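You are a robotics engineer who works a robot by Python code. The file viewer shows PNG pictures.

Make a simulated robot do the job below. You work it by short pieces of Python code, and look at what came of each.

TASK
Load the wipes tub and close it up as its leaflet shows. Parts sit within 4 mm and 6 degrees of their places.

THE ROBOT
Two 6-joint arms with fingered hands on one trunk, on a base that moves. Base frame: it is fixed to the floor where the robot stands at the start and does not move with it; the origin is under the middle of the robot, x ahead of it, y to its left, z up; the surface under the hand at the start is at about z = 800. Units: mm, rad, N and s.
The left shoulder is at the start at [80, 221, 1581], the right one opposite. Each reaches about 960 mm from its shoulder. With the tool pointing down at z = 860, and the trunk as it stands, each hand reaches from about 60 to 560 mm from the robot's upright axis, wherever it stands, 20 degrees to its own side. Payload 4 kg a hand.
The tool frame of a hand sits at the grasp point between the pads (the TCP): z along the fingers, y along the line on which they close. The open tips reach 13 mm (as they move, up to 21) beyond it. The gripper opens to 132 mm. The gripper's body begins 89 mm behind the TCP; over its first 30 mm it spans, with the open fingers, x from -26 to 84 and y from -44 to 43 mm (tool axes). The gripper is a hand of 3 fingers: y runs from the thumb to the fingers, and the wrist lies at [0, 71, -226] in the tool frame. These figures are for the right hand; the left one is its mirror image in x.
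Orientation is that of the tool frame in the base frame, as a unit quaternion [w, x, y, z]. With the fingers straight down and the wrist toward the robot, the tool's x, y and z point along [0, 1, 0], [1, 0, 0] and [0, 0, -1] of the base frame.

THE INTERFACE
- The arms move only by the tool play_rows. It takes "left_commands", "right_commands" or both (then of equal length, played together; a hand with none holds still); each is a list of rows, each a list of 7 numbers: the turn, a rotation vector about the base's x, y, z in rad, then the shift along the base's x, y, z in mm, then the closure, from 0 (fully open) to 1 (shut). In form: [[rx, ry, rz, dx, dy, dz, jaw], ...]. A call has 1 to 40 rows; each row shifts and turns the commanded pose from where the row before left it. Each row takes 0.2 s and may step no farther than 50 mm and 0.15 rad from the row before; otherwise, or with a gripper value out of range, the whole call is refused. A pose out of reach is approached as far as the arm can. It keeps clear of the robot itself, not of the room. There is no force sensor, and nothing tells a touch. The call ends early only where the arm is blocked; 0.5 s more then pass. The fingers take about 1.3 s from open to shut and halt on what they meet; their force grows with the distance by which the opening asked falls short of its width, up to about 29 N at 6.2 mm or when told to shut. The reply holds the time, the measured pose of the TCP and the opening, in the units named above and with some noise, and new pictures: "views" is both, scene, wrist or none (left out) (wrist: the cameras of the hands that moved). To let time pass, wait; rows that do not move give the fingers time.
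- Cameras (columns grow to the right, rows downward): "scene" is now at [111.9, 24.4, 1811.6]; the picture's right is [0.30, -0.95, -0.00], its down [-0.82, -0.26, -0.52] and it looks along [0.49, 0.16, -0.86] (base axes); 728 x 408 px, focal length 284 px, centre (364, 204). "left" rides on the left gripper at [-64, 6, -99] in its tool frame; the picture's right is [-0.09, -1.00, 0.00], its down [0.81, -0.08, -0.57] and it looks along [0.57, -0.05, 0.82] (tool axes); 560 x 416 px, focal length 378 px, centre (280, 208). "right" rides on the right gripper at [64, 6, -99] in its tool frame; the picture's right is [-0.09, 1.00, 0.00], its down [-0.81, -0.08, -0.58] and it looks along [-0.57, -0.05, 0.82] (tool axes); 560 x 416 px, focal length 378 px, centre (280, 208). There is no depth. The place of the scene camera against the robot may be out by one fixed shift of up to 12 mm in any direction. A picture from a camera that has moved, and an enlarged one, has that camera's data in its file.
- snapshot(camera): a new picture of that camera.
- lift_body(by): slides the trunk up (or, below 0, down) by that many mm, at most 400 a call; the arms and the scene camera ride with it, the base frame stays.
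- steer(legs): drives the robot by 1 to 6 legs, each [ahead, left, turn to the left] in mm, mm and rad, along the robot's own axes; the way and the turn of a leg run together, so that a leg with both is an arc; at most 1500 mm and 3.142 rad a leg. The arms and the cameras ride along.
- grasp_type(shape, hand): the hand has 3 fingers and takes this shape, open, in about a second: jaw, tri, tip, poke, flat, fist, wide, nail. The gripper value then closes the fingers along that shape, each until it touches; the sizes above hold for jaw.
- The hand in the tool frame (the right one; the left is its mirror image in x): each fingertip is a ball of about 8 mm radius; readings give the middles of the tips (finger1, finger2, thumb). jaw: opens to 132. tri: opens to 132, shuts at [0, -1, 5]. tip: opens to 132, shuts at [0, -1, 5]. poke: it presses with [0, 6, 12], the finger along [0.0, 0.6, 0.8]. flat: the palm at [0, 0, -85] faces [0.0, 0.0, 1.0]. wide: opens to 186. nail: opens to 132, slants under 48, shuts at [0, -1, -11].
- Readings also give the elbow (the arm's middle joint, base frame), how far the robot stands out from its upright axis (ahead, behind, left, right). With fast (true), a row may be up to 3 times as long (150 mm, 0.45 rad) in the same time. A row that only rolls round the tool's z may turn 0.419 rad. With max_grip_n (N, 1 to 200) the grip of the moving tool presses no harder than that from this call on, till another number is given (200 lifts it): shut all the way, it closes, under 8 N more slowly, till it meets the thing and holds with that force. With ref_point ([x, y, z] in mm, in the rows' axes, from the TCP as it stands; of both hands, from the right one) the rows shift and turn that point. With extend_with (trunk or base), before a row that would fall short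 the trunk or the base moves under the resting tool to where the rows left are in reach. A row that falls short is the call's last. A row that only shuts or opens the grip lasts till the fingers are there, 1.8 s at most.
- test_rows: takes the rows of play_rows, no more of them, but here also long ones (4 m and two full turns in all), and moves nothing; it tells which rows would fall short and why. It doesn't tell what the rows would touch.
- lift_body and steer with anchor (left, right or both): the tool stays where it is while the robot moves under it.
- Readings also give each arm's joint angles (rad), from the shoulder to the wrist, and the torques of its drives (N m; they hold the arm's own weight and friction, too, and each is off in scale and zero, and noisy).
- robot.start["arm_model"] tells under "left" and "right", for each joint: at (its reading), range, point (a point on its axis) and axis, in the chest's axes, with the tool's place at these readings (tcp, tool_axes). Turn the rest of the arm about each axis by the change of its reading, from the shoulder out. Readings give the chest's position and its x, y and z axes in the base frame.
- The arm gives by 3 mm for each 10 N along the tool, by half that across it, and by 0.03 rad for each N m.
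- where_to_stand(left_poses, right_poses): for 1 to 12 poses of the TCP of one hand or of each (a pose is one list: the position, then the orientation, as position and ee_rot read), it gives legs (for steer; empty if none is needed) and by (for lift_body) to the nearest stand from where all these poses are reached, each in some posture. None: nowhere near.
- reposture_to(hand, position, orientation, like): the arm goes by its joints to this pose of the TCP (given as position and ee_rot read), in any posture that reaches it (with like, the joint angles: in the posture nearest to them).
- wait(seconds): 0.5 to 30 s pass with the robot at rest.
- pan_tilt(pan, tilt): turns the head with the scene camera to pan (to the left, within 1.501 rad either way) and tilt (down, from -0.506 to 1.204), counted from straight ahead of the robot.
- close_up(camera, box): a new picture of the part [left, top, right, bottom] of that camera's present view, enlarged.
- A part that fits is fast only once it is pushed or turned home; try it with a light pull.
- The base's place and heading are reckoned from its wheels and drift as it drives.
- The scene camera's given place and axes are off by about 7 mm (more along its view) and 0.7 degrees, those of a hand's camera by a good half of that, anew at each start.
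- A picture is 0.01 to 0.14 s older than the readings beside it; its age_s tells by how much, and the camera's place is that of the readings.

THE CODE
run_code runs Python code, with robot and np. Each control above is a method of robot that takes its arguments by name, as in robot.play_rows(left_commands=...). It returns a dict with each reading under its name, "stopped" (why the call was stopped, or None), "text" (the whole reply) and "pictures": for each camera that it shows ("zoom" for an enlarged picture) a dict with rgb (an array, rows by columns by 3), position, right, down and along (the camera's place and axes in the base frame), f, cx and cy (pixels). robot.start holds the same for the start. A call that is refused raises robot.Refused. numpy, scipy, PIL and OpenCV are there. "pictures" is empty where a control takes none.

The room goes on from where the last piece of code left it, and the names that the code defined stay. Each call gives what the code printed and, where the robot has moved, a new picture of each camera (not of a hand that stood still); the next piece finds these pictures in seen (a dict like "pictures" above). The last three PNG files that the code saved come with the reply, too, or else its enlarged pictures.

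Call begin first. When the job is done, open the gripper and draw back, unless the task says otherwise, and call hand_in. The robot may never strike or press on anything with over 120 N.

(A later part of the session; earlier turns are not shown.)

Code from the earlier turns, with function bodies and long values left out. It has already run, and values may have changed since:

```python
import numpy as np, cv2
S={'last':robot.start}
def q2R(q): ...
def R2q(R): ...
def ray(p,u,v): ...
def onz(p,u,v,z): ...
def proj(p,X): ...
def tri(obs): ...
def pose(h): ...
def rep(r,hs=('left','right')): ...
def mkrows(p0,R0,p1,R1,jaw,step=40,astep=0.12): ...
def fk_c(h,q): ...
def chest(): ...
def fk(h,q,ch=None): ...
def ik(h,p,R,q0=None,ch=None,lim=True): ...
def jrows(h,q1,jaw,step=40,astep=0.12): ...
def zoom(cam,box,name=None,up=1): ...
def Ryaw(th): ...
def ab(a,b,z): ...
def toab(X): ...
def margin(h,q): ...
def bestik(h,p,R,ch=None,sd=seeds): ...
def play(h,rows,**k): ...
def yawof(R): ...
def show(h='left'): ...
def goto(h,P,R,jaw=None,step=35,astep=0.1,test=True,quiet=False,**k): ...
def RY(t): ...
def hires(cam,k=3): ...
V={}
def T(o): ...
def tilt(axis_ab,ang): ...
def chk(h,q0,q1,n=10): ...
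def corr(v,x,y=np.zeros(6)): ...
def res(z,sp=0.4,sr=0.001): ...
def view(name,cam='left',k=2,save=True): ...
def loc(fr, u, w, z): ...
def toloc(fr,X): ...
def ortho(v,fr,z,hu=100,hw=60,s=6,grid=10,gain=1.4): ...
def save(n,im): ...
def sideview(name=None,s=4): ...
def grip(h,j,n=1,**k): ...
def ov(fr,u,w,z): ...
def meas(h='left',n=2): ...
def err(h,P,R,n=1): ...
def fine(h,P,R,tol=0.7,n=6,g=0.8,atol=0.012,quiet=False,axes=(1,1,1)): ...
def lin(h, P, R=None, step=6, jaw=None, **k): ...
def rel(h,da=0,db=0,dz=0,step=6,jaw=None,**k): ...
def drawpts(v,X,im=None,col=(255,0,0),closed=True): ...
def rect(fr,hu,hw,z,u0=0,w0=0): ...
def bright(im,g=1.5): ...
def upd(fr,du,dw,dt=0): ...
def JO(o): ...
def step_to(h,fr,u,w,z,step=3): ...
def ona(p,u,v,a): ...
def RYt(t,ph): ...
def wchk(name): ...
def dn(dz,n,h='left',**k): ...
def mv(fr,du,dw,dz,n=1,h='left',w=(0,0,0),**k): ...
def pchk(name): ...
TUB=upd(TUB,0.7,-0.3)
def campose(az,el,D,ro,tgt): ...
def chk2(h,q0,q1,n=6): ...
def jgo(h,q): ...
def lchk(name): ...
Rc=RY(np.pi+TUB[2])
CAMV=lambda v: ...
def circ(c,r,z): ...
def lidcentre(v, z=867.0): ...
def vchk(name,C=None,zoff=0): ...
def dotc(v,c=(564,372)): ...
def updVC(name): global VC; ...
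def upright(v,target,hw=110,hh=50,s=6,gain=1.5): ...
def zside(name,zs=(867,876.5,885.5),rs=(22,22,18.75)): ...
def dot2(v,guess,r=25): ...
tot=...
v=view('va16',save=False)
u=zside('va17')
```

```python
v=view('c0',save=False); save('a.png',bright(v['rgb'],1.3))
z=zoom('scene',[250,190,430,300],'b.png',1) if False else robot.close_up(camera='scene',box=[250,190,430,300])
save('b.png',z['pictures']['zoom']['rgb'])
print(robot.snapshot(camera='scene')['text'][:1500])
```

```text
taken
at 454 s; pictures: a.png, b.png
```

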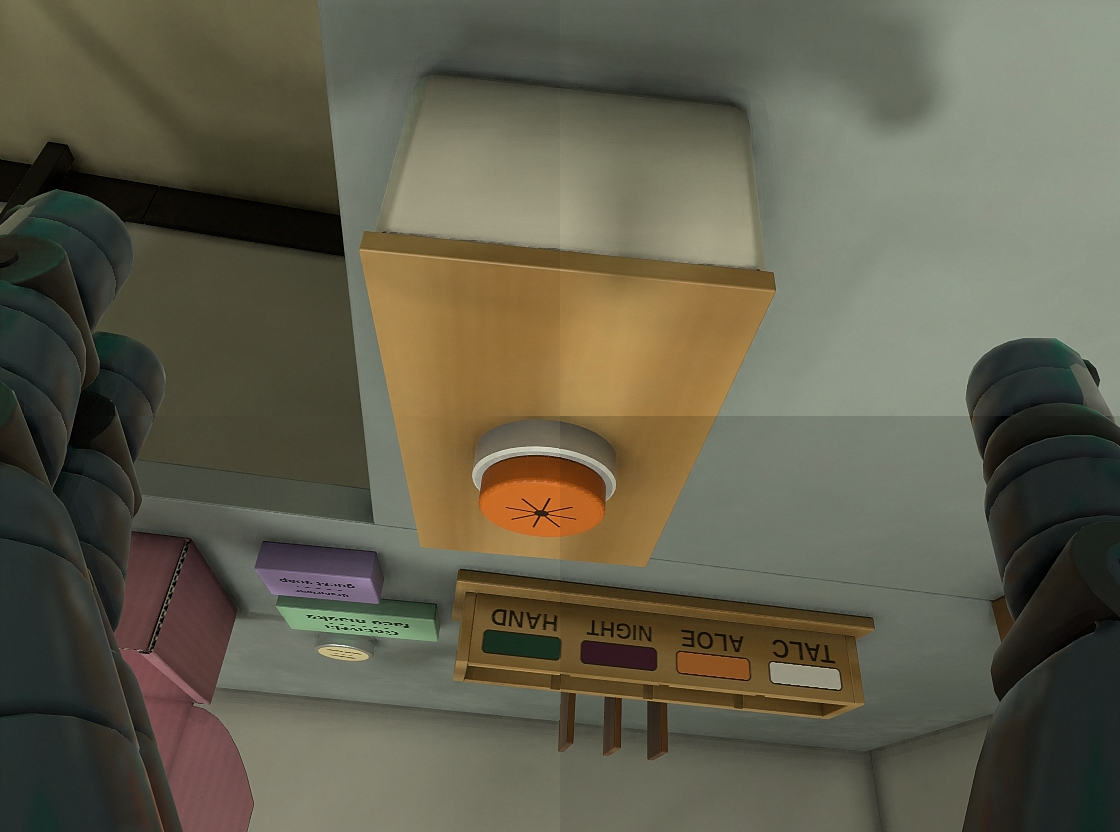

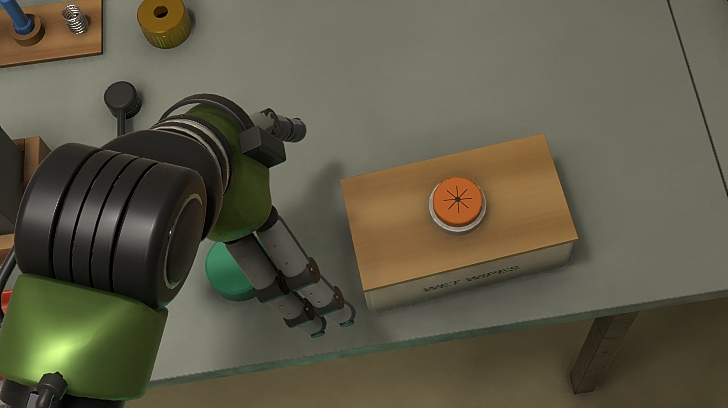

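```python
Rc=RY(np.pi+TUB[2])
goto('left',(598,110,905),Rc,jaw=0)
meas('left',1); show()
v=view('c1',save=False); save('a.png',bright(v['rgb'],1.3))
```

```text
left ab [598.2 108.8 904.7] yaw 3.232 zdir [ 0.003 -0.003 -1.   ] open 131.7 j [-0.145 -0.45   2.346 -0.349 -1.285 -2.608] chz 1410.9
left ab [598.5 108.5 904.6] yaw 3.232 zdir [ 0.004 -0.002 -1.   ] open 131.7 j [-0.147 -0.449  2.346 -0.353 -1.286 -2.608] chz 1410.9
at 456 s; pictures: scene, left, a.png
```

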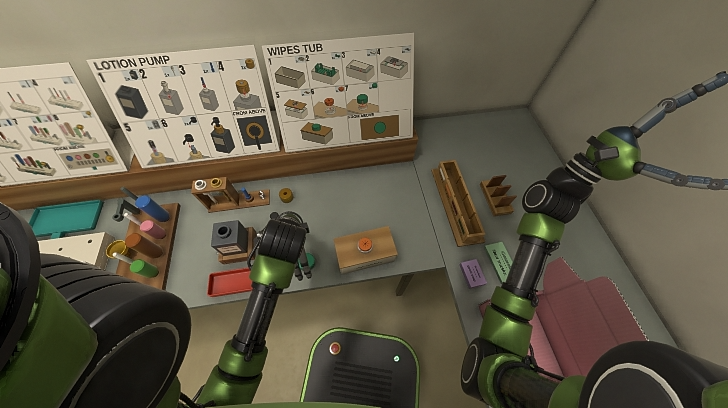

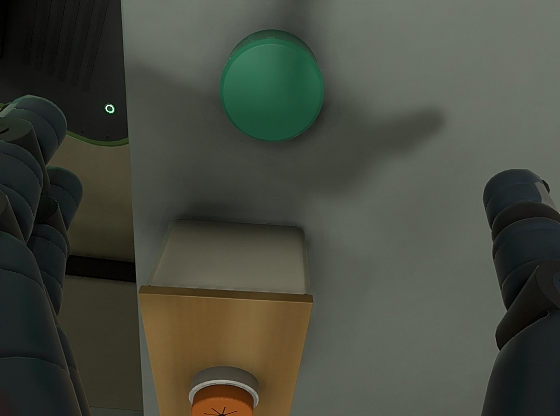

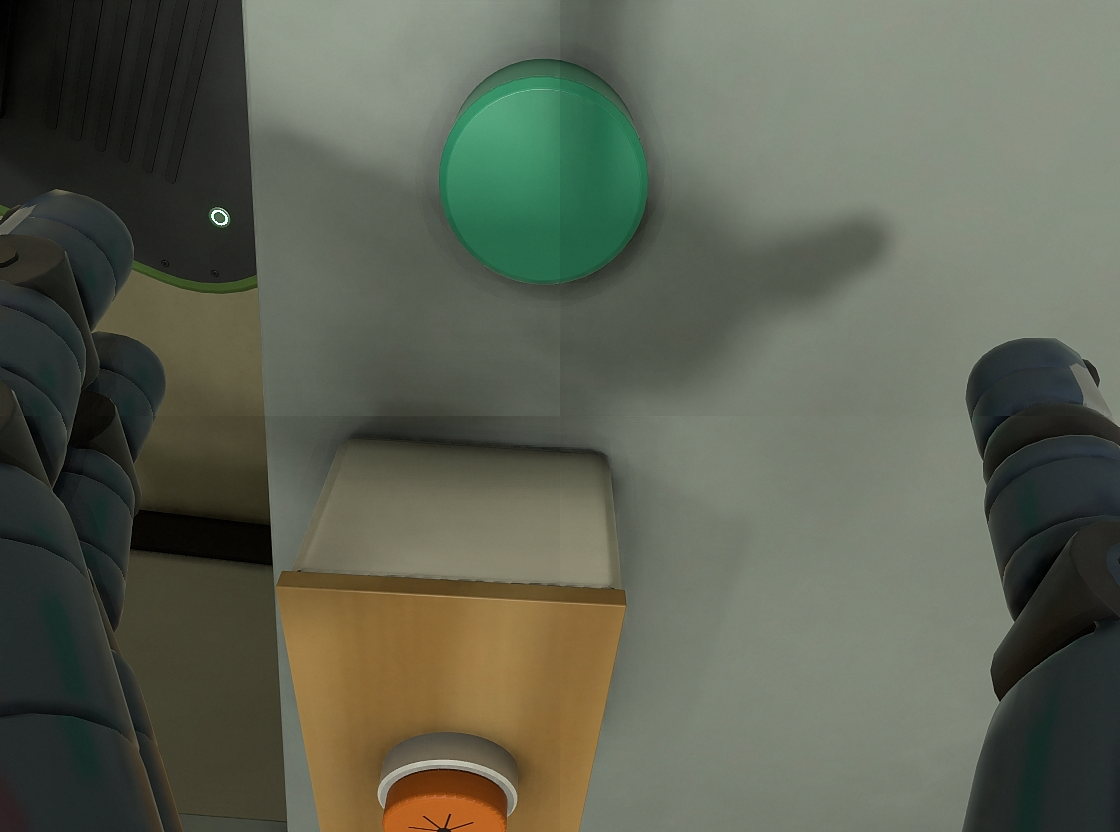

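```python
z=robot.close_up(camera='scene',box=[300,70,420,150]); save('b.png',z['pictures']['zoom']['rgb'])
goto('left',(598,150,880),tilt((1,0),-0.15)*Rc,jaw=0)
meas('left',1); show()
v=view('c2',save=False); save('a.png',bright(v['rgb'],1.3))
```

```text
left ab [597.1 148.4 881.7] yaw 3.238 zdir [-0.003 -0.149 -0.989] open 131.7 j [ 0.213 -0.522  2.313 -0.005 -1.096 -2.901] chz 1410.9
left ab [597.  148.7 881.7] yaw 3.238 zdir [-0.001 -0.147 -0.989] open 131.7 j [ 0.213 -0.522  2.313 -0.007 -1.094 -2.899] chz 1410.9
at 457 s; pictures: scene, left, b.png, a.png
```

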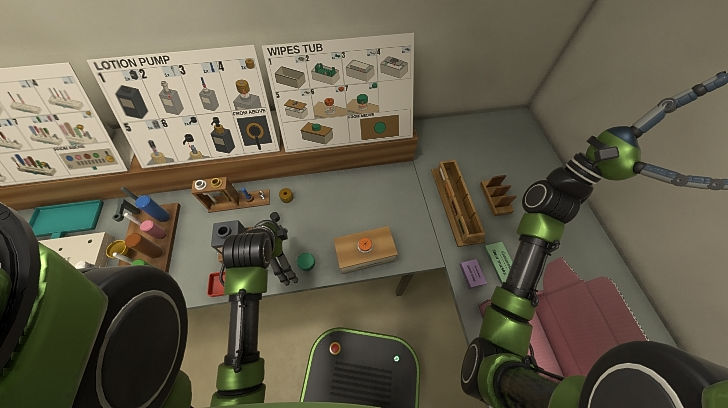

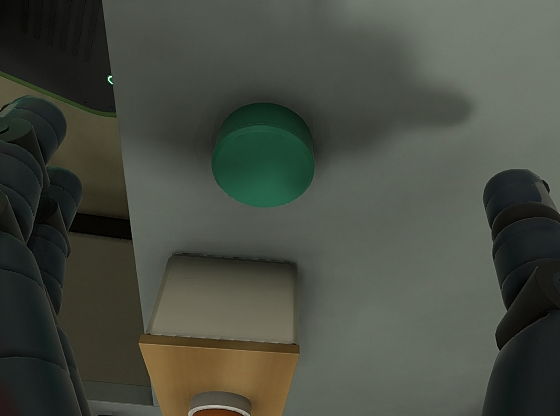

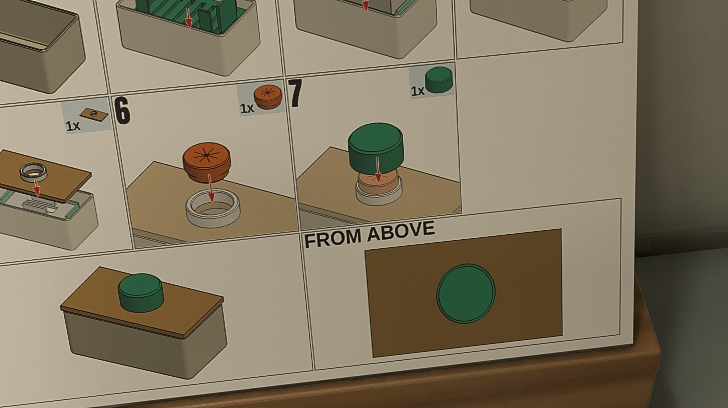

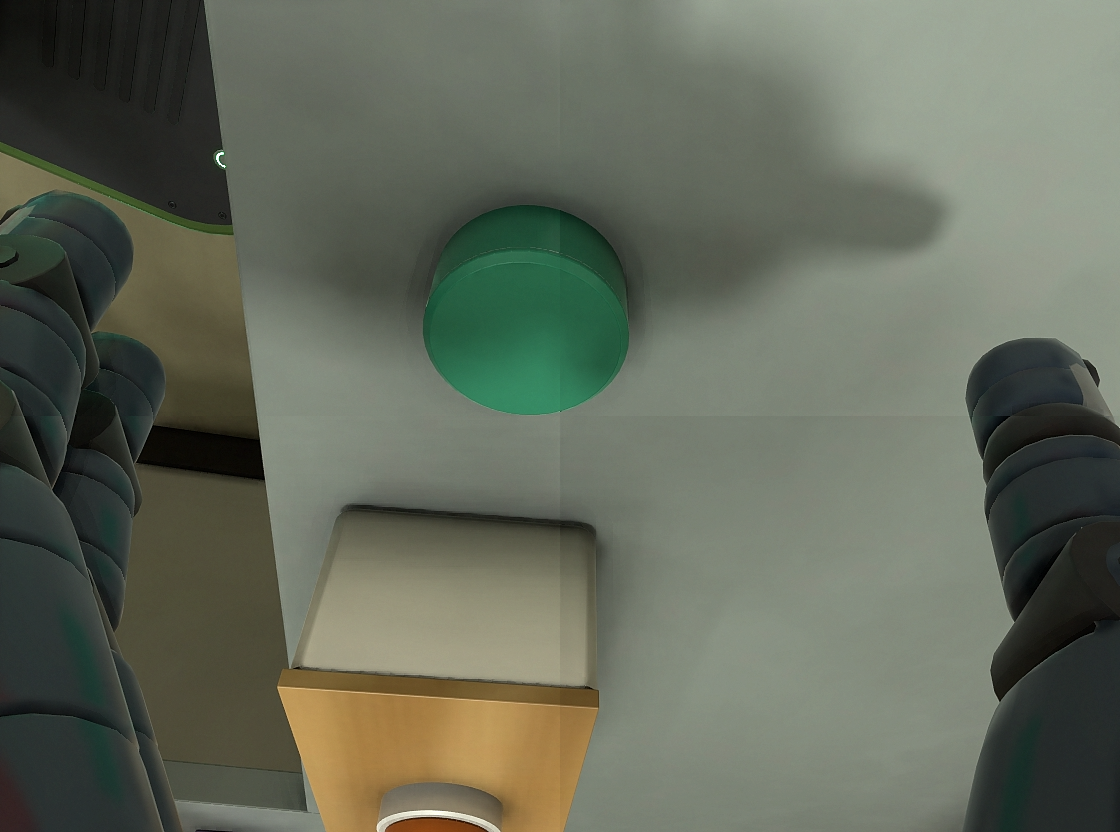

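```python
from scipy.optimize import least_squares
def greenmask(v):
    im=v['rgb'].astype(float); g=(im[...,1]-im[...,0])/(im.sum(-1)+10)
    return cv2.GaussianBlur(g,(0,0),0.8)
def outline(v,seed,th=0.12):
    m=(greenmask(v)>th).astype(np.uint8); n,lab=cv2.connectedComponents(m); mm=(lab==lab[seed[1],seed[0]]).astype(np.uint8)
    c=max(cv2.findContours(mm,cv2.RETR_EXTERNAL,cv2.CHAIN_APPROX_NONE)[0],key=len)[:,0,:]+0.5
    return c
def cylpts(a,b,r,z0,z1,ch=1.8):
    t=np.linspace(0,2*np.pi,180,endpoint=False); fr=(a,b,0)
    return np.vstack([loc(fr,rr*np.cos(t),rr*np.sin(t),zz) for rr,zz in ((r,z0),(r,z1-ch),(r-ch,z1))])
def sres(v,c,P):
    h=cv2.convexHull(proj(v,P).astype(np.float32))
    return np.array([cv2.pointPolygonTest(h,(float(x),float(y)),True) for x,y in c])-0.5
O={'c1':outline(V['c1'],(545,180))[::4],'c2':outline(V['c2'],(527,330))[::4]}
for names in (['c1','c2'],['c2'],['c1']):
  for zt in (800,):
    f=lambda x:np.concatenate([sres(V[n],O[n],cylpts(x[0],x[1],x[2],zt,x[3])) for n in names])
    s=least_squares(f,[600,110,25,826],diff_step=1e-4,x_scale=1,loss='soft_l1'); print(names,s.x.round(2),np.std(s.fun).round(2))
f=lambda x:np.concatenate([sres(V[n],O[n],cylpts(x[0],x[1],x[2],x[4],x[3])) for n in O])
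s=least_squares(f,[600,110,25,826,800],diff_step=1e-4,x_scale=1,loss='soft_l1'); print(s.x.round(2),np.std(s.fun).round(2))
```

```text
['c1', 'c2'] [593.8  109.22  24.38 827.26] 3.05
['c2'] [594.37 106.46  25.28 823.49] 0.5
['c1'] [593.47 108.24  25.5  821.73] 2.1
[593.66 110.4   24.37 828.65 805.83] 1.98
at 457 s; pictures: none, as the robot has not moved
```

```python
goto('left',(595,125,865),Rc,jaw=0)
meas('left',1); show()
v=view('c3',save=False)
pc=proj(v,ab(594,108,824)[None])[0].astype(int)
O={'c1':outline(V['c1'],(545,180),0.07)[::4],'c2':outline(V['c2'],(527,330),0.1)[::4],'c3':outline(v,pc,0.1)[::4]}
ims=[]
for n in O:
    im=bright(V[n]['rgb'],1.4).copy()
    for x,y in O[n]: cv2.circle(im,(int(x),int(y)),1,(255,0,0),-1)
    cx,cy=O[n].mean(0).astype(int); y0=max(cy-190,0)
    ims.append(im[y0:y0+380,cx-190:cx+190])
save('a.png',np.hstack(ims))
for names in (['c1','c2','c3'],['c3'],['c2'],['c1']):
    f=lambda x:np.concatenate([sres(V[n],O[n],cylpts(x[0],x[1],x[2],800,x[3])) for n in names])
    s=least_squares(f,[600,110,25,826],diff_step=1e-4,x_scale=1,loss='soft_l1'); print(names,s.x.round(2),np.std(s.fun).round(2))
f=lambda x:np.concatenate([sres(V[n],O[n],cylpts(x[0],x[1],x[2],x[4],x[3])) for n in O])
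s=least_squares(f,[600,110,25,826,800],diff_step=1e-4,x_scale=1,loss='soft_l1'); print(s.x.round(2),np.std(s.fun).round(2))
```

```text
left ab [595.4 126.5 863.6] yaw 3.231 zdir [ 0.  0. -1.] open 131.7 j [-0.066 -0.492  2.25  -0.319 -1.133 -2.641] chz 1410.9
left ab [595.3 126.5 863.7] yaw 3.231 zdir [-0.    -0.003 -1.   ] open 131.7 j [-0.065 -0.492  2.25  -0.318 -1.131 -2.641] chz 1410.9
['c1', 'c2', 'c3'] [594.41 108.33  24.8  825.15] 3.05
['c3'] [594.97 107.39  25.38 822.47] 0.55
['c2'] [594.4  106.35  25.46 823.25] 0.4
['c1'] [593.44 108.41  25.63 822.37] 0.5
[594.04 110.48  24.52 828.39 806.26] 2.13
at 459 s; pictures: scene, left, a.png
```

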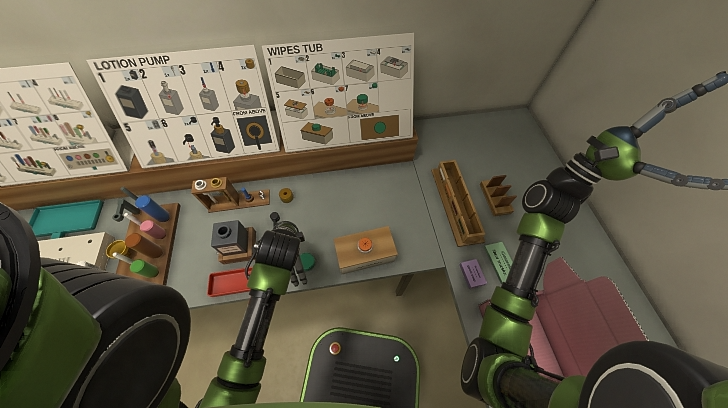

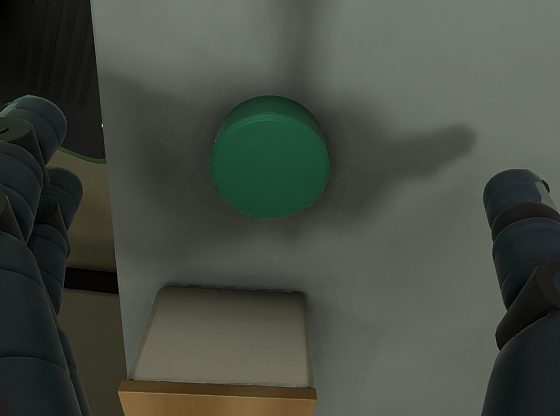

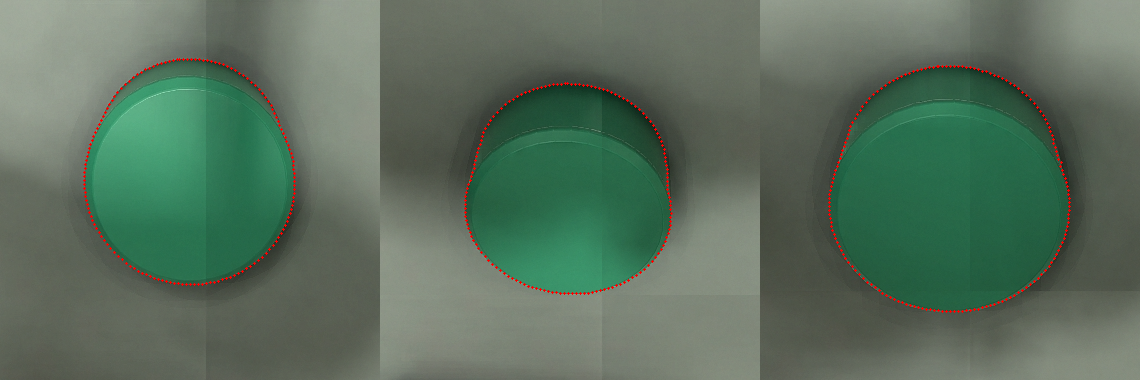

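```python
CAP=(594.6,107.6,TUB[2])
goto('left',ov(CAP,0,1.2,845),Rc,jaw=JO(72))
grip('left',JO(72),2)
fine('left',ov(CAP,0,1.2,845),Rc)
lin('left',ov(CAP,0,1.2,821),step=6)
fine('left',ov(CAP,0,1.2,820),Rc)
v=view('c4',save=False); save('a.png',bright(v['rgb'],1.4))
c=outline(v,proj(v,ab(594,108,824)[None])[0].astype(int),0.1)[::4]
f=lambda x:sres(v,c,cylpts(x[0],x[1],x[2],800,x[3]))
s=least_squares(f,[595,108,25,823],diff_step=1e-4,loss='soft_l1'); print(s.x.round(2),np.std(s.fun).round(2)); show()
print([toloc((s.x[0],s.x[1],TUB[2]),np.array(t)).round(1) for t in (S['last']['left_fingertips'].values() if isinstance(S['last']['left_fingertips'],dict) else S['last']['left_fingertips'])], S['last']['left_fingertips'])
```

```text
left ab [595.7 106.7 844.2] yaw 3.231 zdir [ 0.  0. -1.] open 94.5 j [-0.154 -0.471  2.182 -0.379 -1.119 -2.532] chz 1410.9
fine 6 err ab [-0.5 -1.4  0.1] rot [ 3. -0.  2.] open 72.9
fine 6 err ab [ 0.9  1.8 -1.5] rot [ 3. -0.  2.] open 72.9
[594.82 108.38  25.17 822.64] 1.71
left ab [594.9 106.  821.5] yaw 3.231 zdir [-0.    -0.003 -1.   ] open 72.9 j [-0.155 -0.473  2.114 -0.393 -1.054 -2.501] chz 1410.9
[array([  -8.6, -596.3,    4.7]), array([ -17.1, -574.2,    6.1]), array([ -96. , -619.7,    4.7])] [[-12.0, 44.1, 4.7], [11.7, 44.7, 6.1], [0.1, -45.6, 4.7]]
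at 476 s; pictures: scene, left, a.png
```

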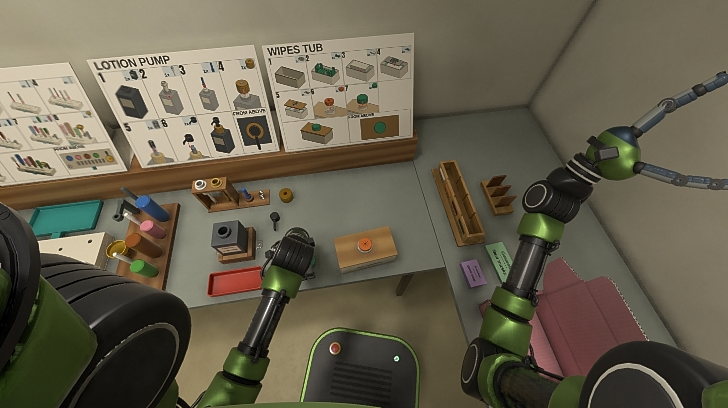

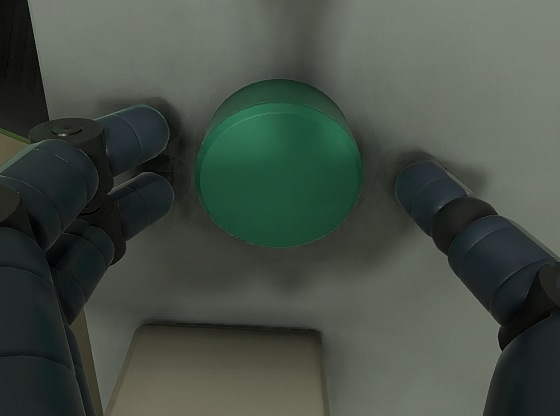

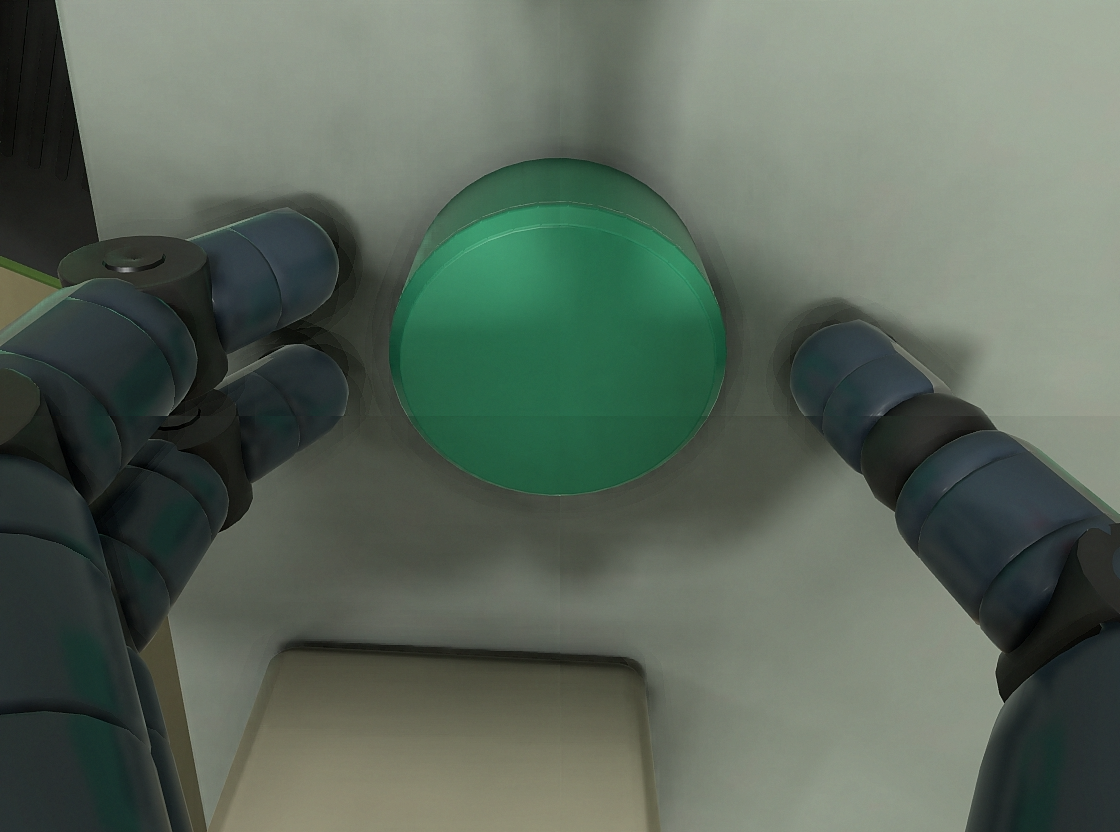

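```python
mv(CAP,1.8,1.0,-2.2,2)
CAP=(594.8,108.3,TUB[2]); print(toloc(CAP,pose('left')[0]))
```

```text
at [  0.5   2.2 818.3] open 72.9 [[-12.0, 44.1, 4.7], [11.7, 44.7, 6.1], [0.1, -45.6, 4.7]] tq [-0.57, 0.88, -0.54, 6.05, -0.47, 0.71, -0.13]
[ -0.184   1.954 818.3  ]
at 477 s; pictures: scene
```

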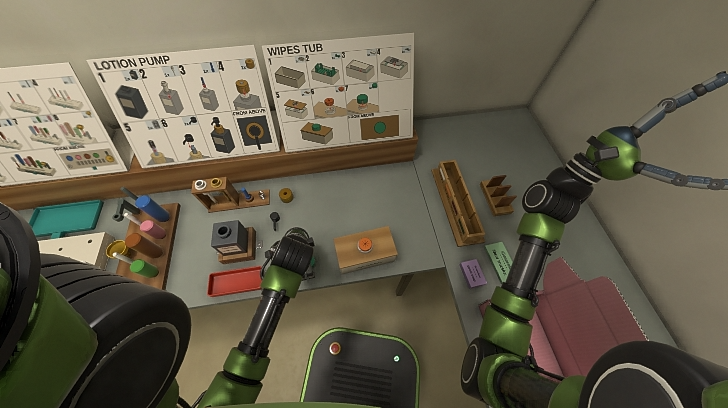

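```python
grip('left',JO(56),2,max_grip_n=6)
grip('left',JO(30),3,max_grip_n=6)
meas('left',1); show(); print(S['last']['left_fingertips'])
grip('left',JO(30),2,max_grip_n=12)
meas('left',1); show(); print(S['last']['left_fingertips'])
v=view('c5',save=False); save('a.png',bright(v['rgb'],1.4))
```

```text
left ab [596.8 108.2 818.3] yaw 3.231 zdir [-0.    -0.003 -1.   ] open 44.4 j [-0.147 -0.471  2.105 -0.389 -1.045 -2.508] chz 1410.9
[[-11.8, 30.5, 4.6], [12.2, 31.2, 6.4], [0.0, -30.7, 3.7]]
left ab [596.8 108.2 818.3] yaw 3.231 zdir [-0.    -0.003 -1.   ] open 44.2 j [-0.147 -0.471  2.105 -0.389 -1.045 -2.508] chz 1410.9
[[-12.0, 30.3, 5.4], [11.8, 29.5, 4.8], [-0.4, -30.2, 3.7]]
at 481 s; pictures: scene, left, a.png
```

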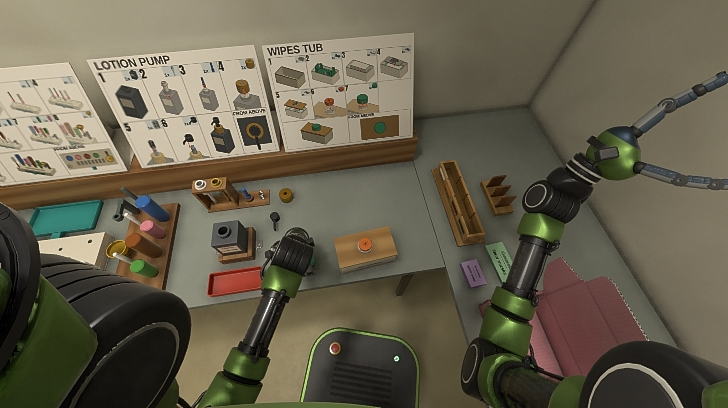

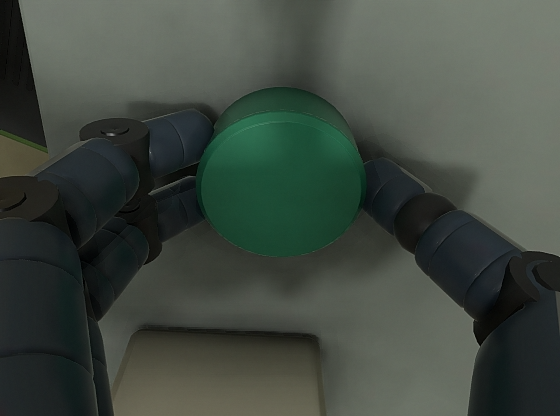

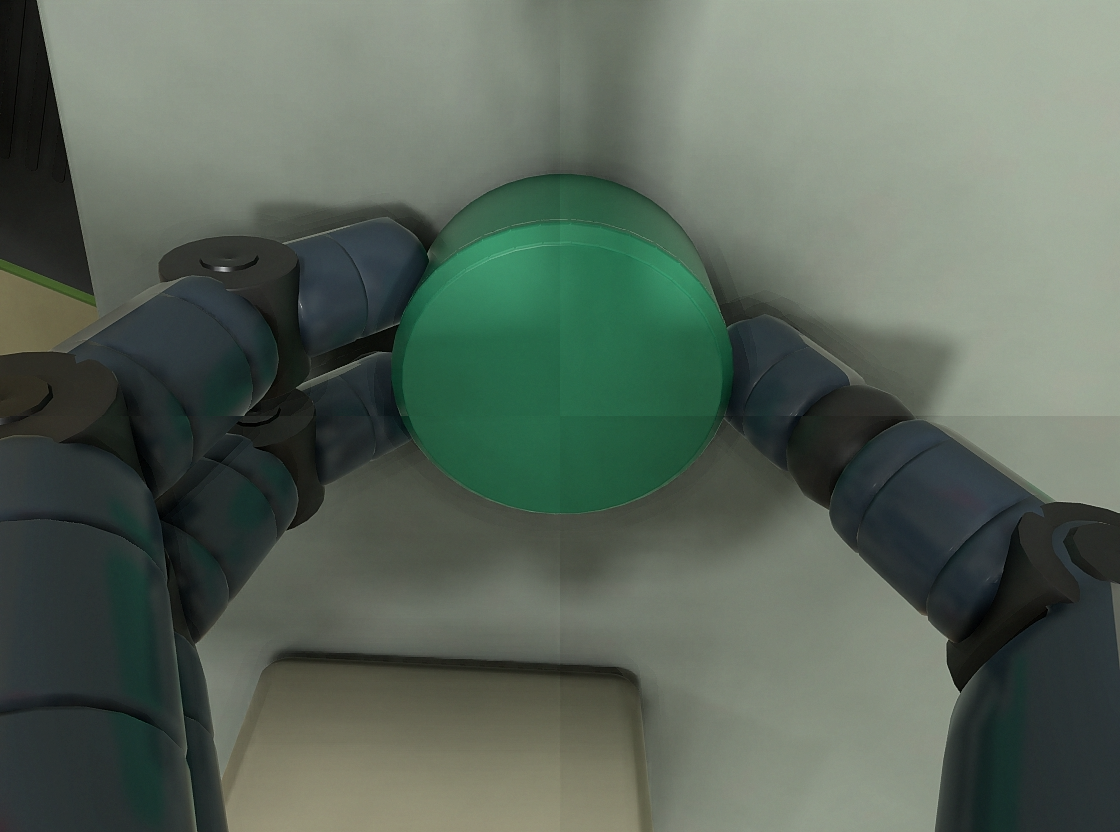

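```python
def edge_fit(v,seed):
    return outline(v,seed,0.1)[::3]
c5=edge_fit(V['c5'],(560,370))
mv(CAP,0,0,24,4)
v=view('c6',save=False); c6=edge_fit(v,(560,370))
print(c5.min(0),c5.max(0),c6.min(0),c6.max(0))
save('a.png',bright(v['rgb'],1.4))
```

```text
at [ -1.    3.1 840.8] open 44.2 [[-12.0, 30.3, 5.4], [11.8, 29.5, 4.8], [-0.4, -30.2, 3.7]] tq [0.07, 0.83, -0.51, 7.05, -0.39, 0.51, -0.19]
[375.5 174.5] [744.5 513.5] [332.5 173.5] [749.5 513.5]
at 483 s; pictures: scene, left, a.png
```

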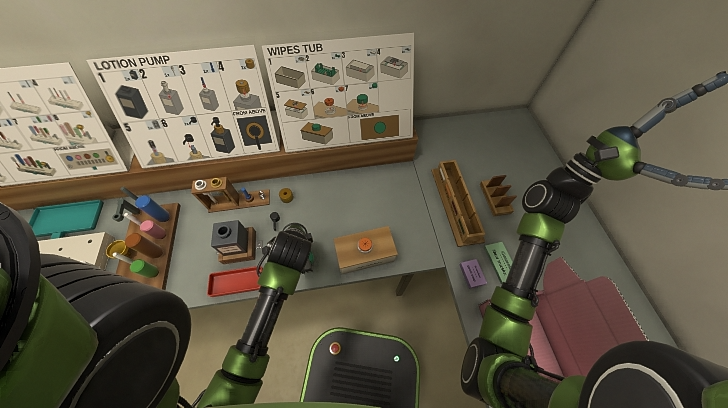

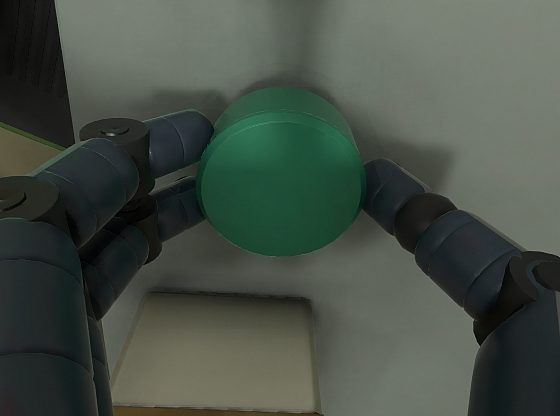

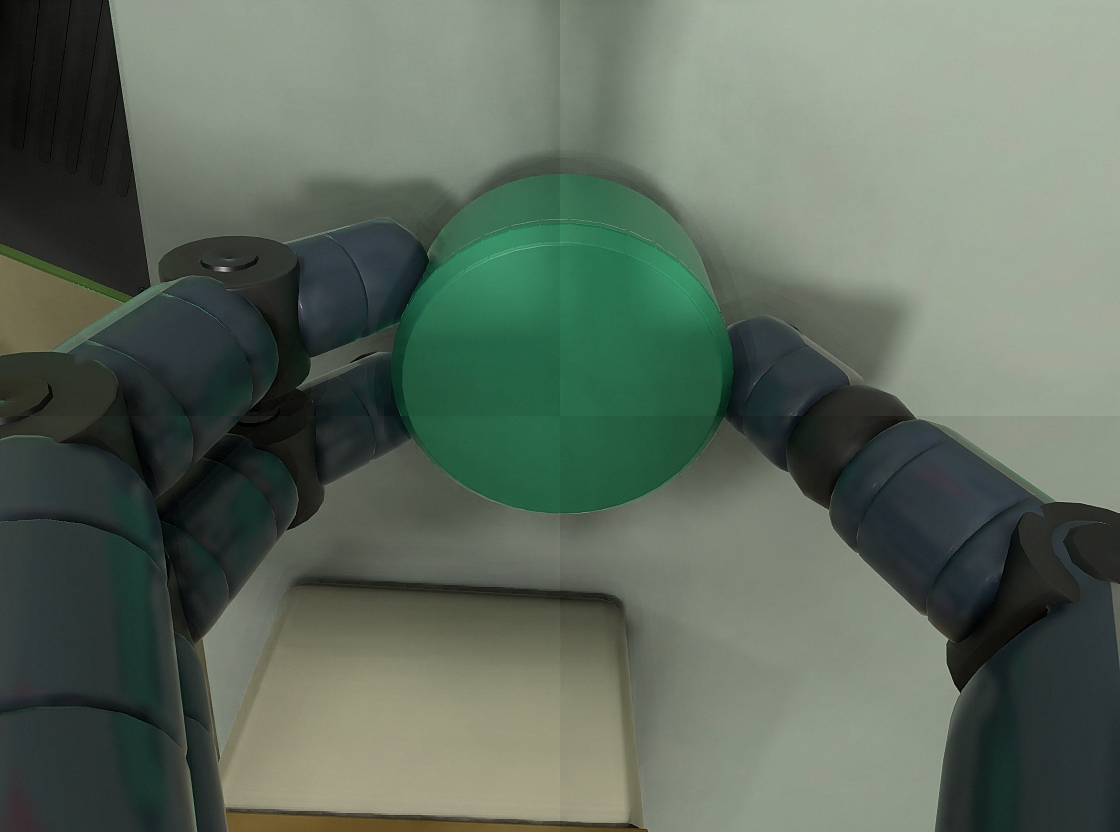

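```python
v=V['c5']; c=outline(v,(560,370),0.14)[::2]
keep=((c[:,1]<255)|(c[:,1]>440))
c=c[keep]; c=np.vstack([c,[[392.5,362],[733,365]]*10])
f=lambda x:sres(v,c,cylpts(x[0],x[1],x[2],800,x[3]))
s=least_squares(f,[595,108,25,823],diff_step=1e-4,loss='soft_l1'); print(s.x.round(2),np.std(s.fun).round(2))
xs=s.x
print('cap rel tcp',toloc((xs[0],xs[1],TUB[2]),v['tcp'][0]).round(2))
CB=CAMV(v)@(ab(xs[0],xs[1],800)-v['position']); CT=CAMV(v)@(ab(xs[0],xs[1],xs[3])-v['position'])
im=bright(v['rgb'],1.4).copy()
for x,y in proj(v,cylpts(*xs[:3],800,xs[3])): cv2.circle(im,(int(x),int(y)),1,(255,0,0),-1)
save('b.png',im[120:560,330:790])
lin('left',ov(CAP,0,2,925),step=15)
goto('left',ov(TUB,-1,2,925),Rc,step=20)
meas('left',1)
def cchk(name):
    v=view(name,save=False); p,R=pose('left')
    Xb=toloc(TUB,v['position']+CAMV(v).T@CB); Xt=toloc(TUB,v['position']+CAMV(v).T@CT); lc=lidcentre(v)
    print('tcp',toloc(TUB,p).round(1),'cap bottom',Xb.round(2),'top',Xt.round(2),'lid',np.round(lc,2),'need',np.round([lc[0]-Xb[0],lc[1]-Xb[1]],2),'zdir',toab(R.as_matrix()[:,2]).round(3))
    im=bright(v['rgb'],1.4); drawpts(v,circ(lc,21.75,876.3),im); drawpts(v,circ(lc,21.75,867),im,(0,255,255)); drawpts(v,circ(Xb,xs[2],Xb[2]),im,(255,255,0)); drawpts(v,rect(TUB,83.75,45.85,867,lc[0],lc[1]),im)
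    save('a.png',im); return np.array([lc[0]-Xb[0],lc[1]-Xb[1]])
need=cchk('c7')
```

```text
[595.47 108.29  23.65 827.59] 6.38
cap rel tcp [ -0.24   1.34 818.3 ]
left ab [595.6 -72.  927.3] yaw 3.231 zdir [-0.001  0.002 -1.   ] open 43.7 j [-0.667 -0.091  2.124 -0.597 -1.632 -2.243] chz 1412.0
tcp [ -2.    1.8 927.3] cap bottom [ -1.01  -0.22 908.42] top [ -1.05  -0.2  936.01] lid [-2.    4.67 81.83] need [-0.99  4.88] zdir [-0.    -0.003 -1.   ]
at 487 s; pictures: scene, left, b.png, a.png
```

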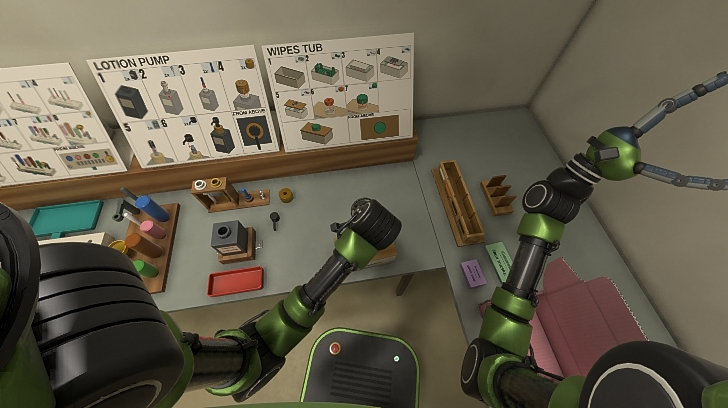

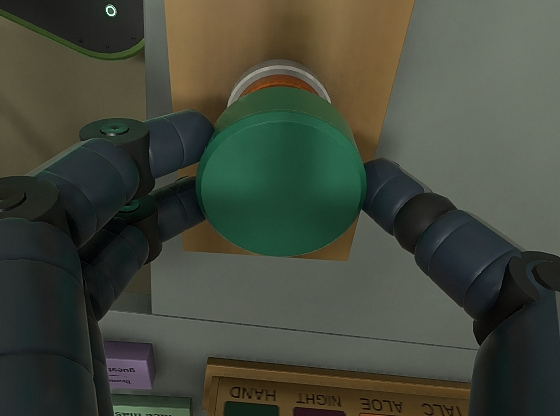

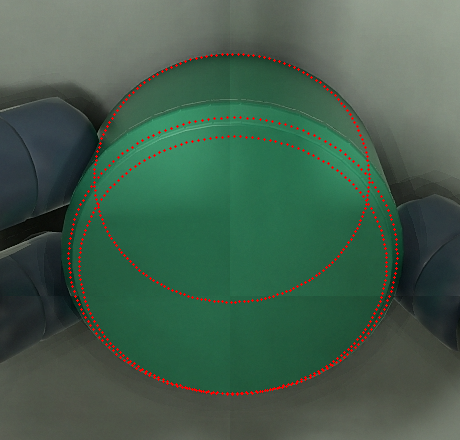

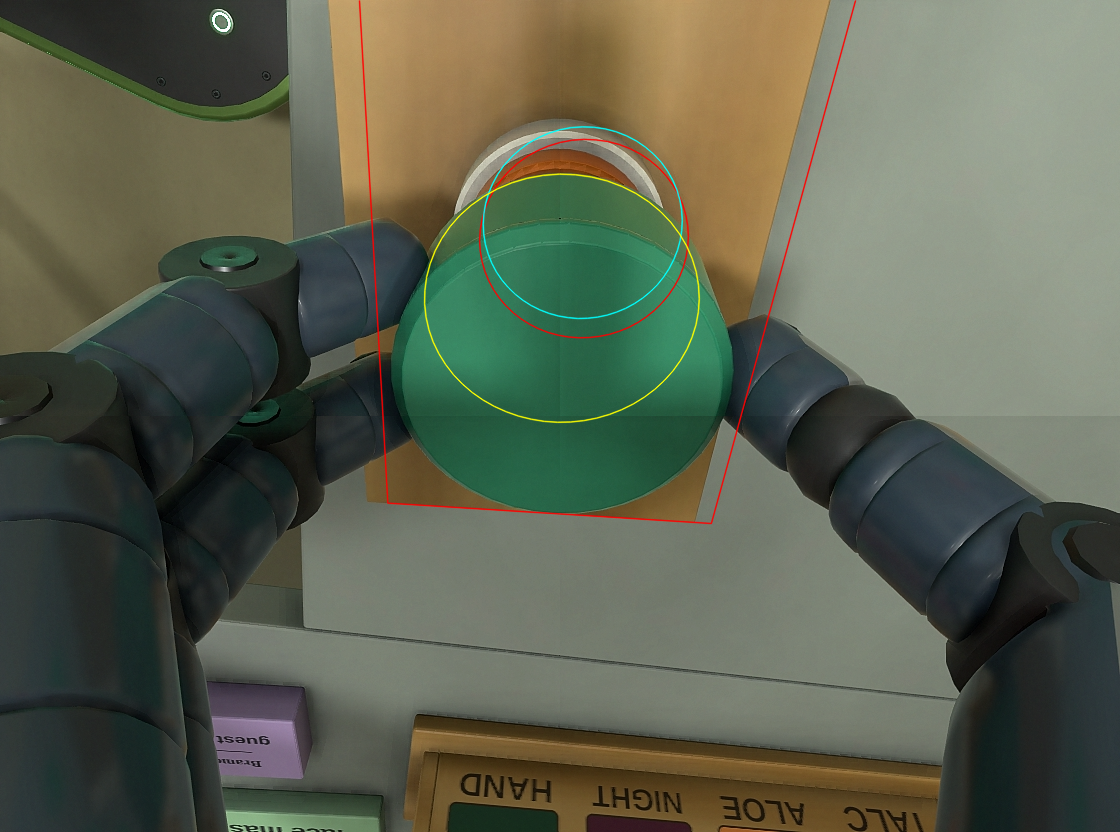

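```python
v=V['c5']; c=outline(v,(560,370),0.09)[::2]
keep=((c[:,1]<245)&(abs(c[:,0]-560)<125))|((c[:,1]>440)&(abs(c[:,0]-560)<150))
c=c[keep]; c=np.vstack([c,[[392.5,362],[733,365]]*10])
f=lambda x:sres(v,c,cylpts(x[0],x[1],x[2],800,x[3]))
s=least_squares(f,[595,108,25,823],diff_step=1e-4,loss='soft_l1'); print(s.x.round(2),np.std(s.fun).round(2))
xs=s.x
print('cap rel tcp',toloc((xs[0],xs[1],TUB[2]),v['tcp'][0]).round(2))
CB=CAMV(v)@(ab(xs[0],xs[1],800)-v['position']); CT=CAMV(v)@(ab(xs[0],xs[1],xs[3])-v['position'])
im=bright(v['rgb'],1.4).copy()
for x,y in proj(v,cylpts(*xs[:3],800,xs[3])): cv2.circle(im,(int(x),int(y)),1,(255,0,0),-1)
save('b.png',cv2.resize(im[120:560,330:790],None,fx=2,fy=2,interpolation=cv2.INTER_CUBIC))
save('a.png',ortho('c7',TUB,876.4,50,50,10,5))
```

```text
[595.83 106.62  25.46 823.82] 0.43
cap rel tcp [  1.45   1.13 818.3 ]
at 487 s; pictures: b.png, a.png
```

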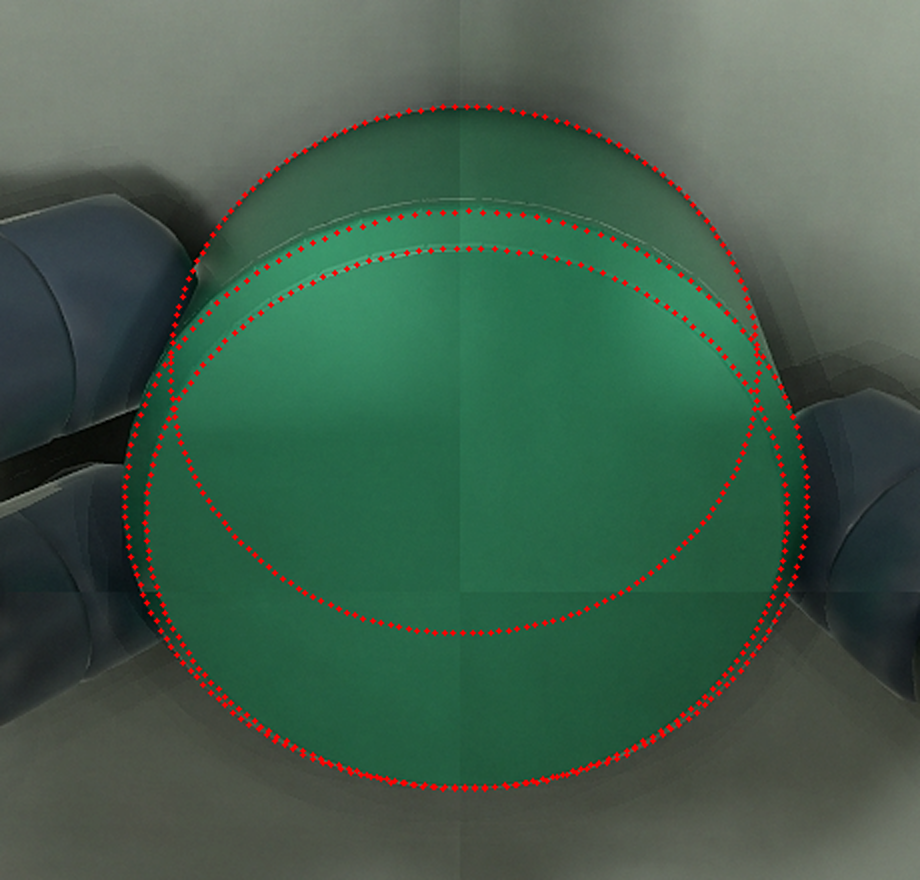

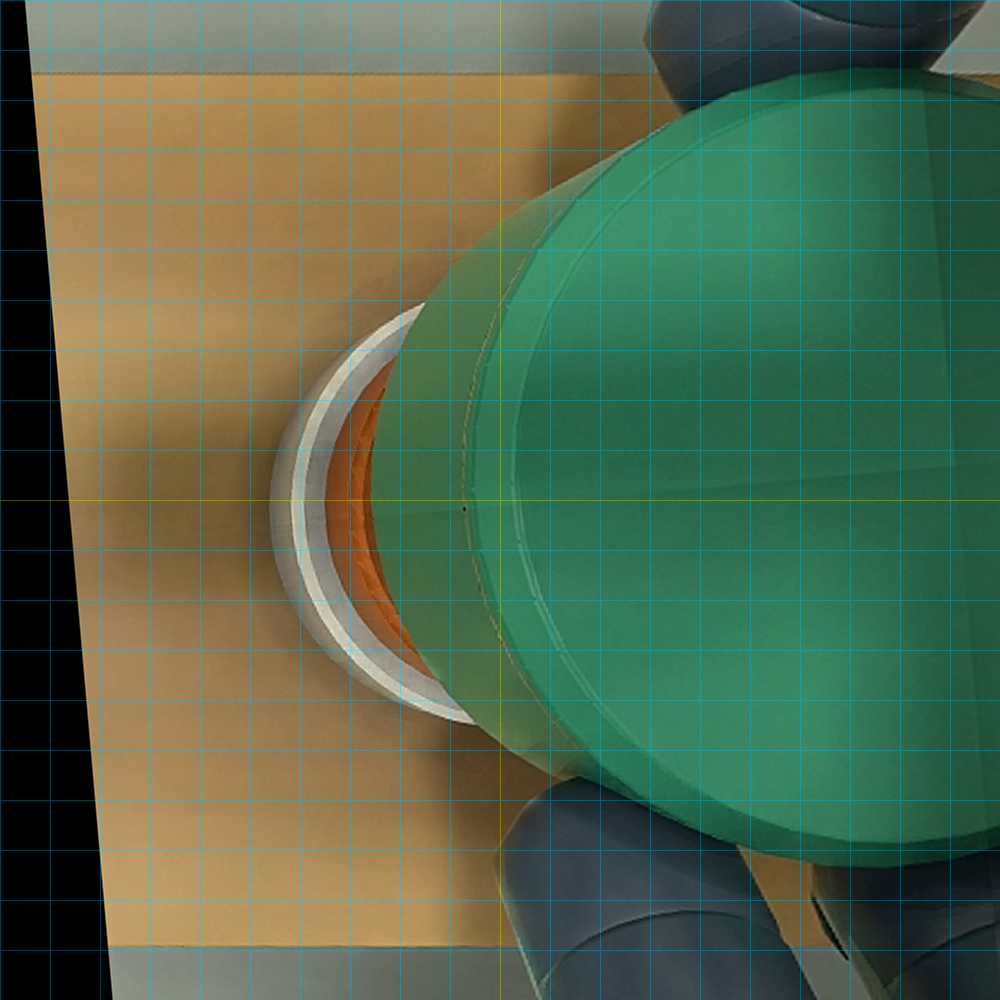

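```python
def cchk(name,fresh=True):
    v=view(name,save=False) if fresh else V[name]; p,R=v['tcp']
    Xb=toloc(TUB,v['position']+CAMV(v).T@CB); Xt=toloc(TUB,v['position']+CAMV(v).T@CT)
    s=10; im=ortho(v,TUB,867,60,60,s,0,1.0).astype(float); g=cv2.GaussianBlur((im[...,0]-im[...,2])/(im.sum(-1)+1),(0,0),1.5)
    m=g>0.14
    prof=m[:,int((60-30)*s):int((60-18)*s)].mean(1); idx=np.where(prof>.5)[0]
    w1,w0=60-(idx[0]-.5)/s,60-(idx[-1]+.5)/s; wc=(w1+w0)/2
    us=[]
    for w in np.arange(-9,9.1,1):
        row=m[int((60-wc-w)*s)]; j=int((60-32)*s)
        while row[j]: j+=1
        us.append(60-(j-.5)/s-np.sqrt(22**2-w*w))
    print('tcp',toloc(TUB,p).round(1),'cap bottom',Xb.round(2),'top',Xt.round(2),'collar',np.round([np.median(us),wc],2),'sd',np.std(us).round(2),'lidw',round(w1-w0,1),'zdir',toab(R.as_matrix()[:,2]).round(3))
    need=np.array([np.median(us)-Xb[0],wc-Xb[1]]); print('need',need.round(2))
    im=bright(v['rgb'],1.4).copy(); lc=(np.median(us),wc)
    for x,y in proj(v,circ(lc,22,867)): cv2.circle(im,(int(x),int(y)),1,(255,0,0),-1)
    for x,y in proj(v,circ(Xb,xs[2],Xb[2])): cv2.circle(im,(int(x),int(y)),1,(255,255,0),-1)
    save('a.png',im); return need
need=cchk('c7',False)
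mv(TUB,need[0],need[1],-17,4)
need=cchk('c8')
```

```text
tcp [ -2.    1.8 927.3] cap bottom [ -2.7   -0.01 908.42] top [ -2.73   0.01 932.23] collar [-1.14 -0.55] sd 0.06 lidw 92.8 zdir [-0.    -0.003 -1.   ]
need [ 1.56 -0.54]
at [  0.8   0.5 909.1] open 43.7 [[-12.0, 30.3, 5.4], [11.8, 29.5, 4.8], [-0.4, -30.2, 3.7]] tq [0.45, 6.53, -0.18, 6.41, -0.46, 0.49, -0.15]
tcp [  0.8   0.5 909.1] cap bottom [ -0.45  -0.14 890.71] top [ -0.49  -0.17 914.52] collar [-1.78  0.65] sd 0.08 lidw 93.2 zdir [-0.    -0.003 -1.   ]
need [-1.33  0.79]
at 489 s; pictures: scene, left, a.png
```

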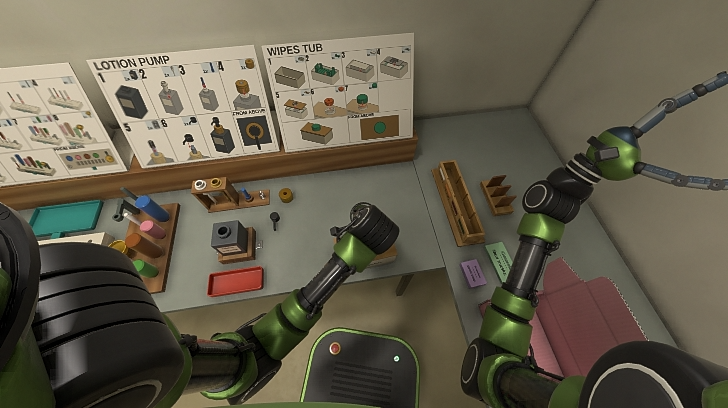

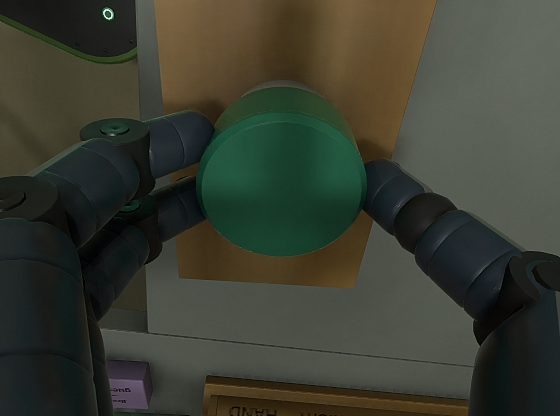

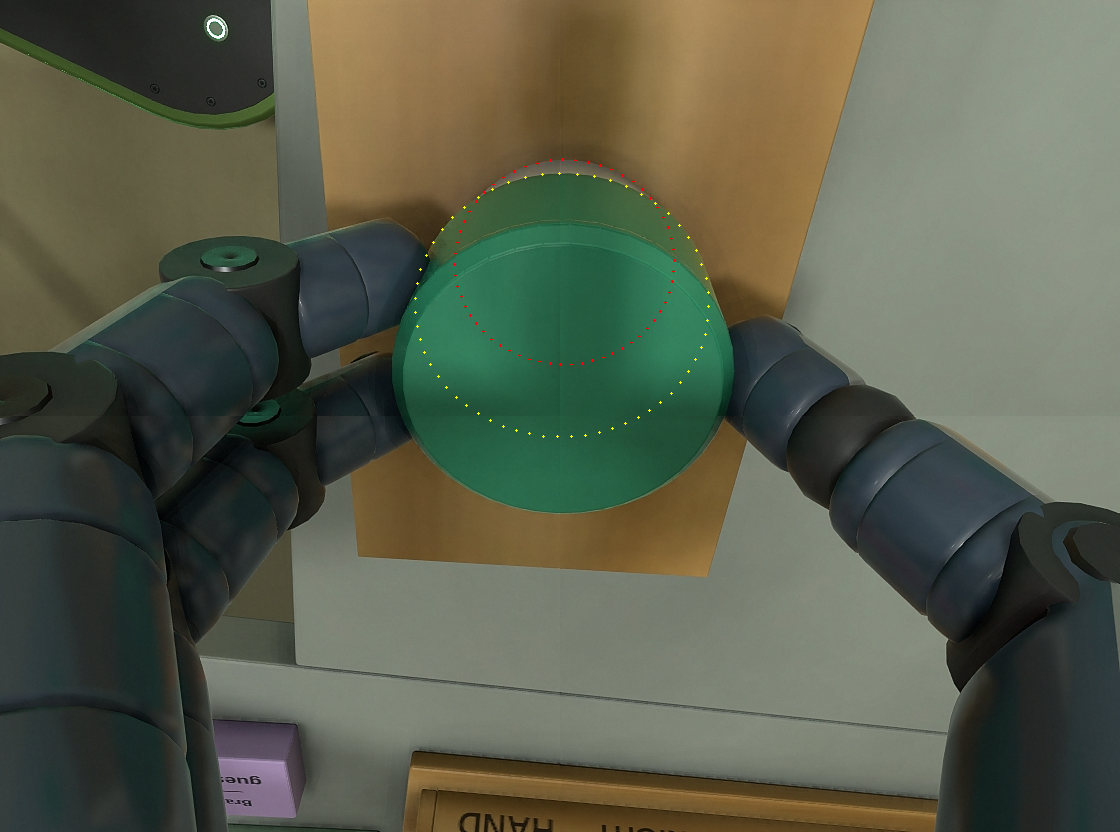

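```python
mv(TUB,-1.0,0.6,-9,4)
need=cchk('c9')
```

```text
at [  0.8  -0.8 901.2] open 43.7 [[-12.0, 30.3, 5.4], [11.8, 29.5, 4.8], [-0.4, -30.2, 3.7]] tq [0.92, 6.54, -0.76, 6.18, -0.55, 0.39, -0.19]
tcp [  0.8  -0.8 901.2] cap bottom [  0.63   0.29 881.52] top [  0.64   0.29 905.33] collar [-0.21  0.6 ] sd 0.19 lidw 92.7 zdir [-0.    -0.003 -1.   ]
need [-0.84  0.31]
at 491 s; pictures: scene, left, a.png
```

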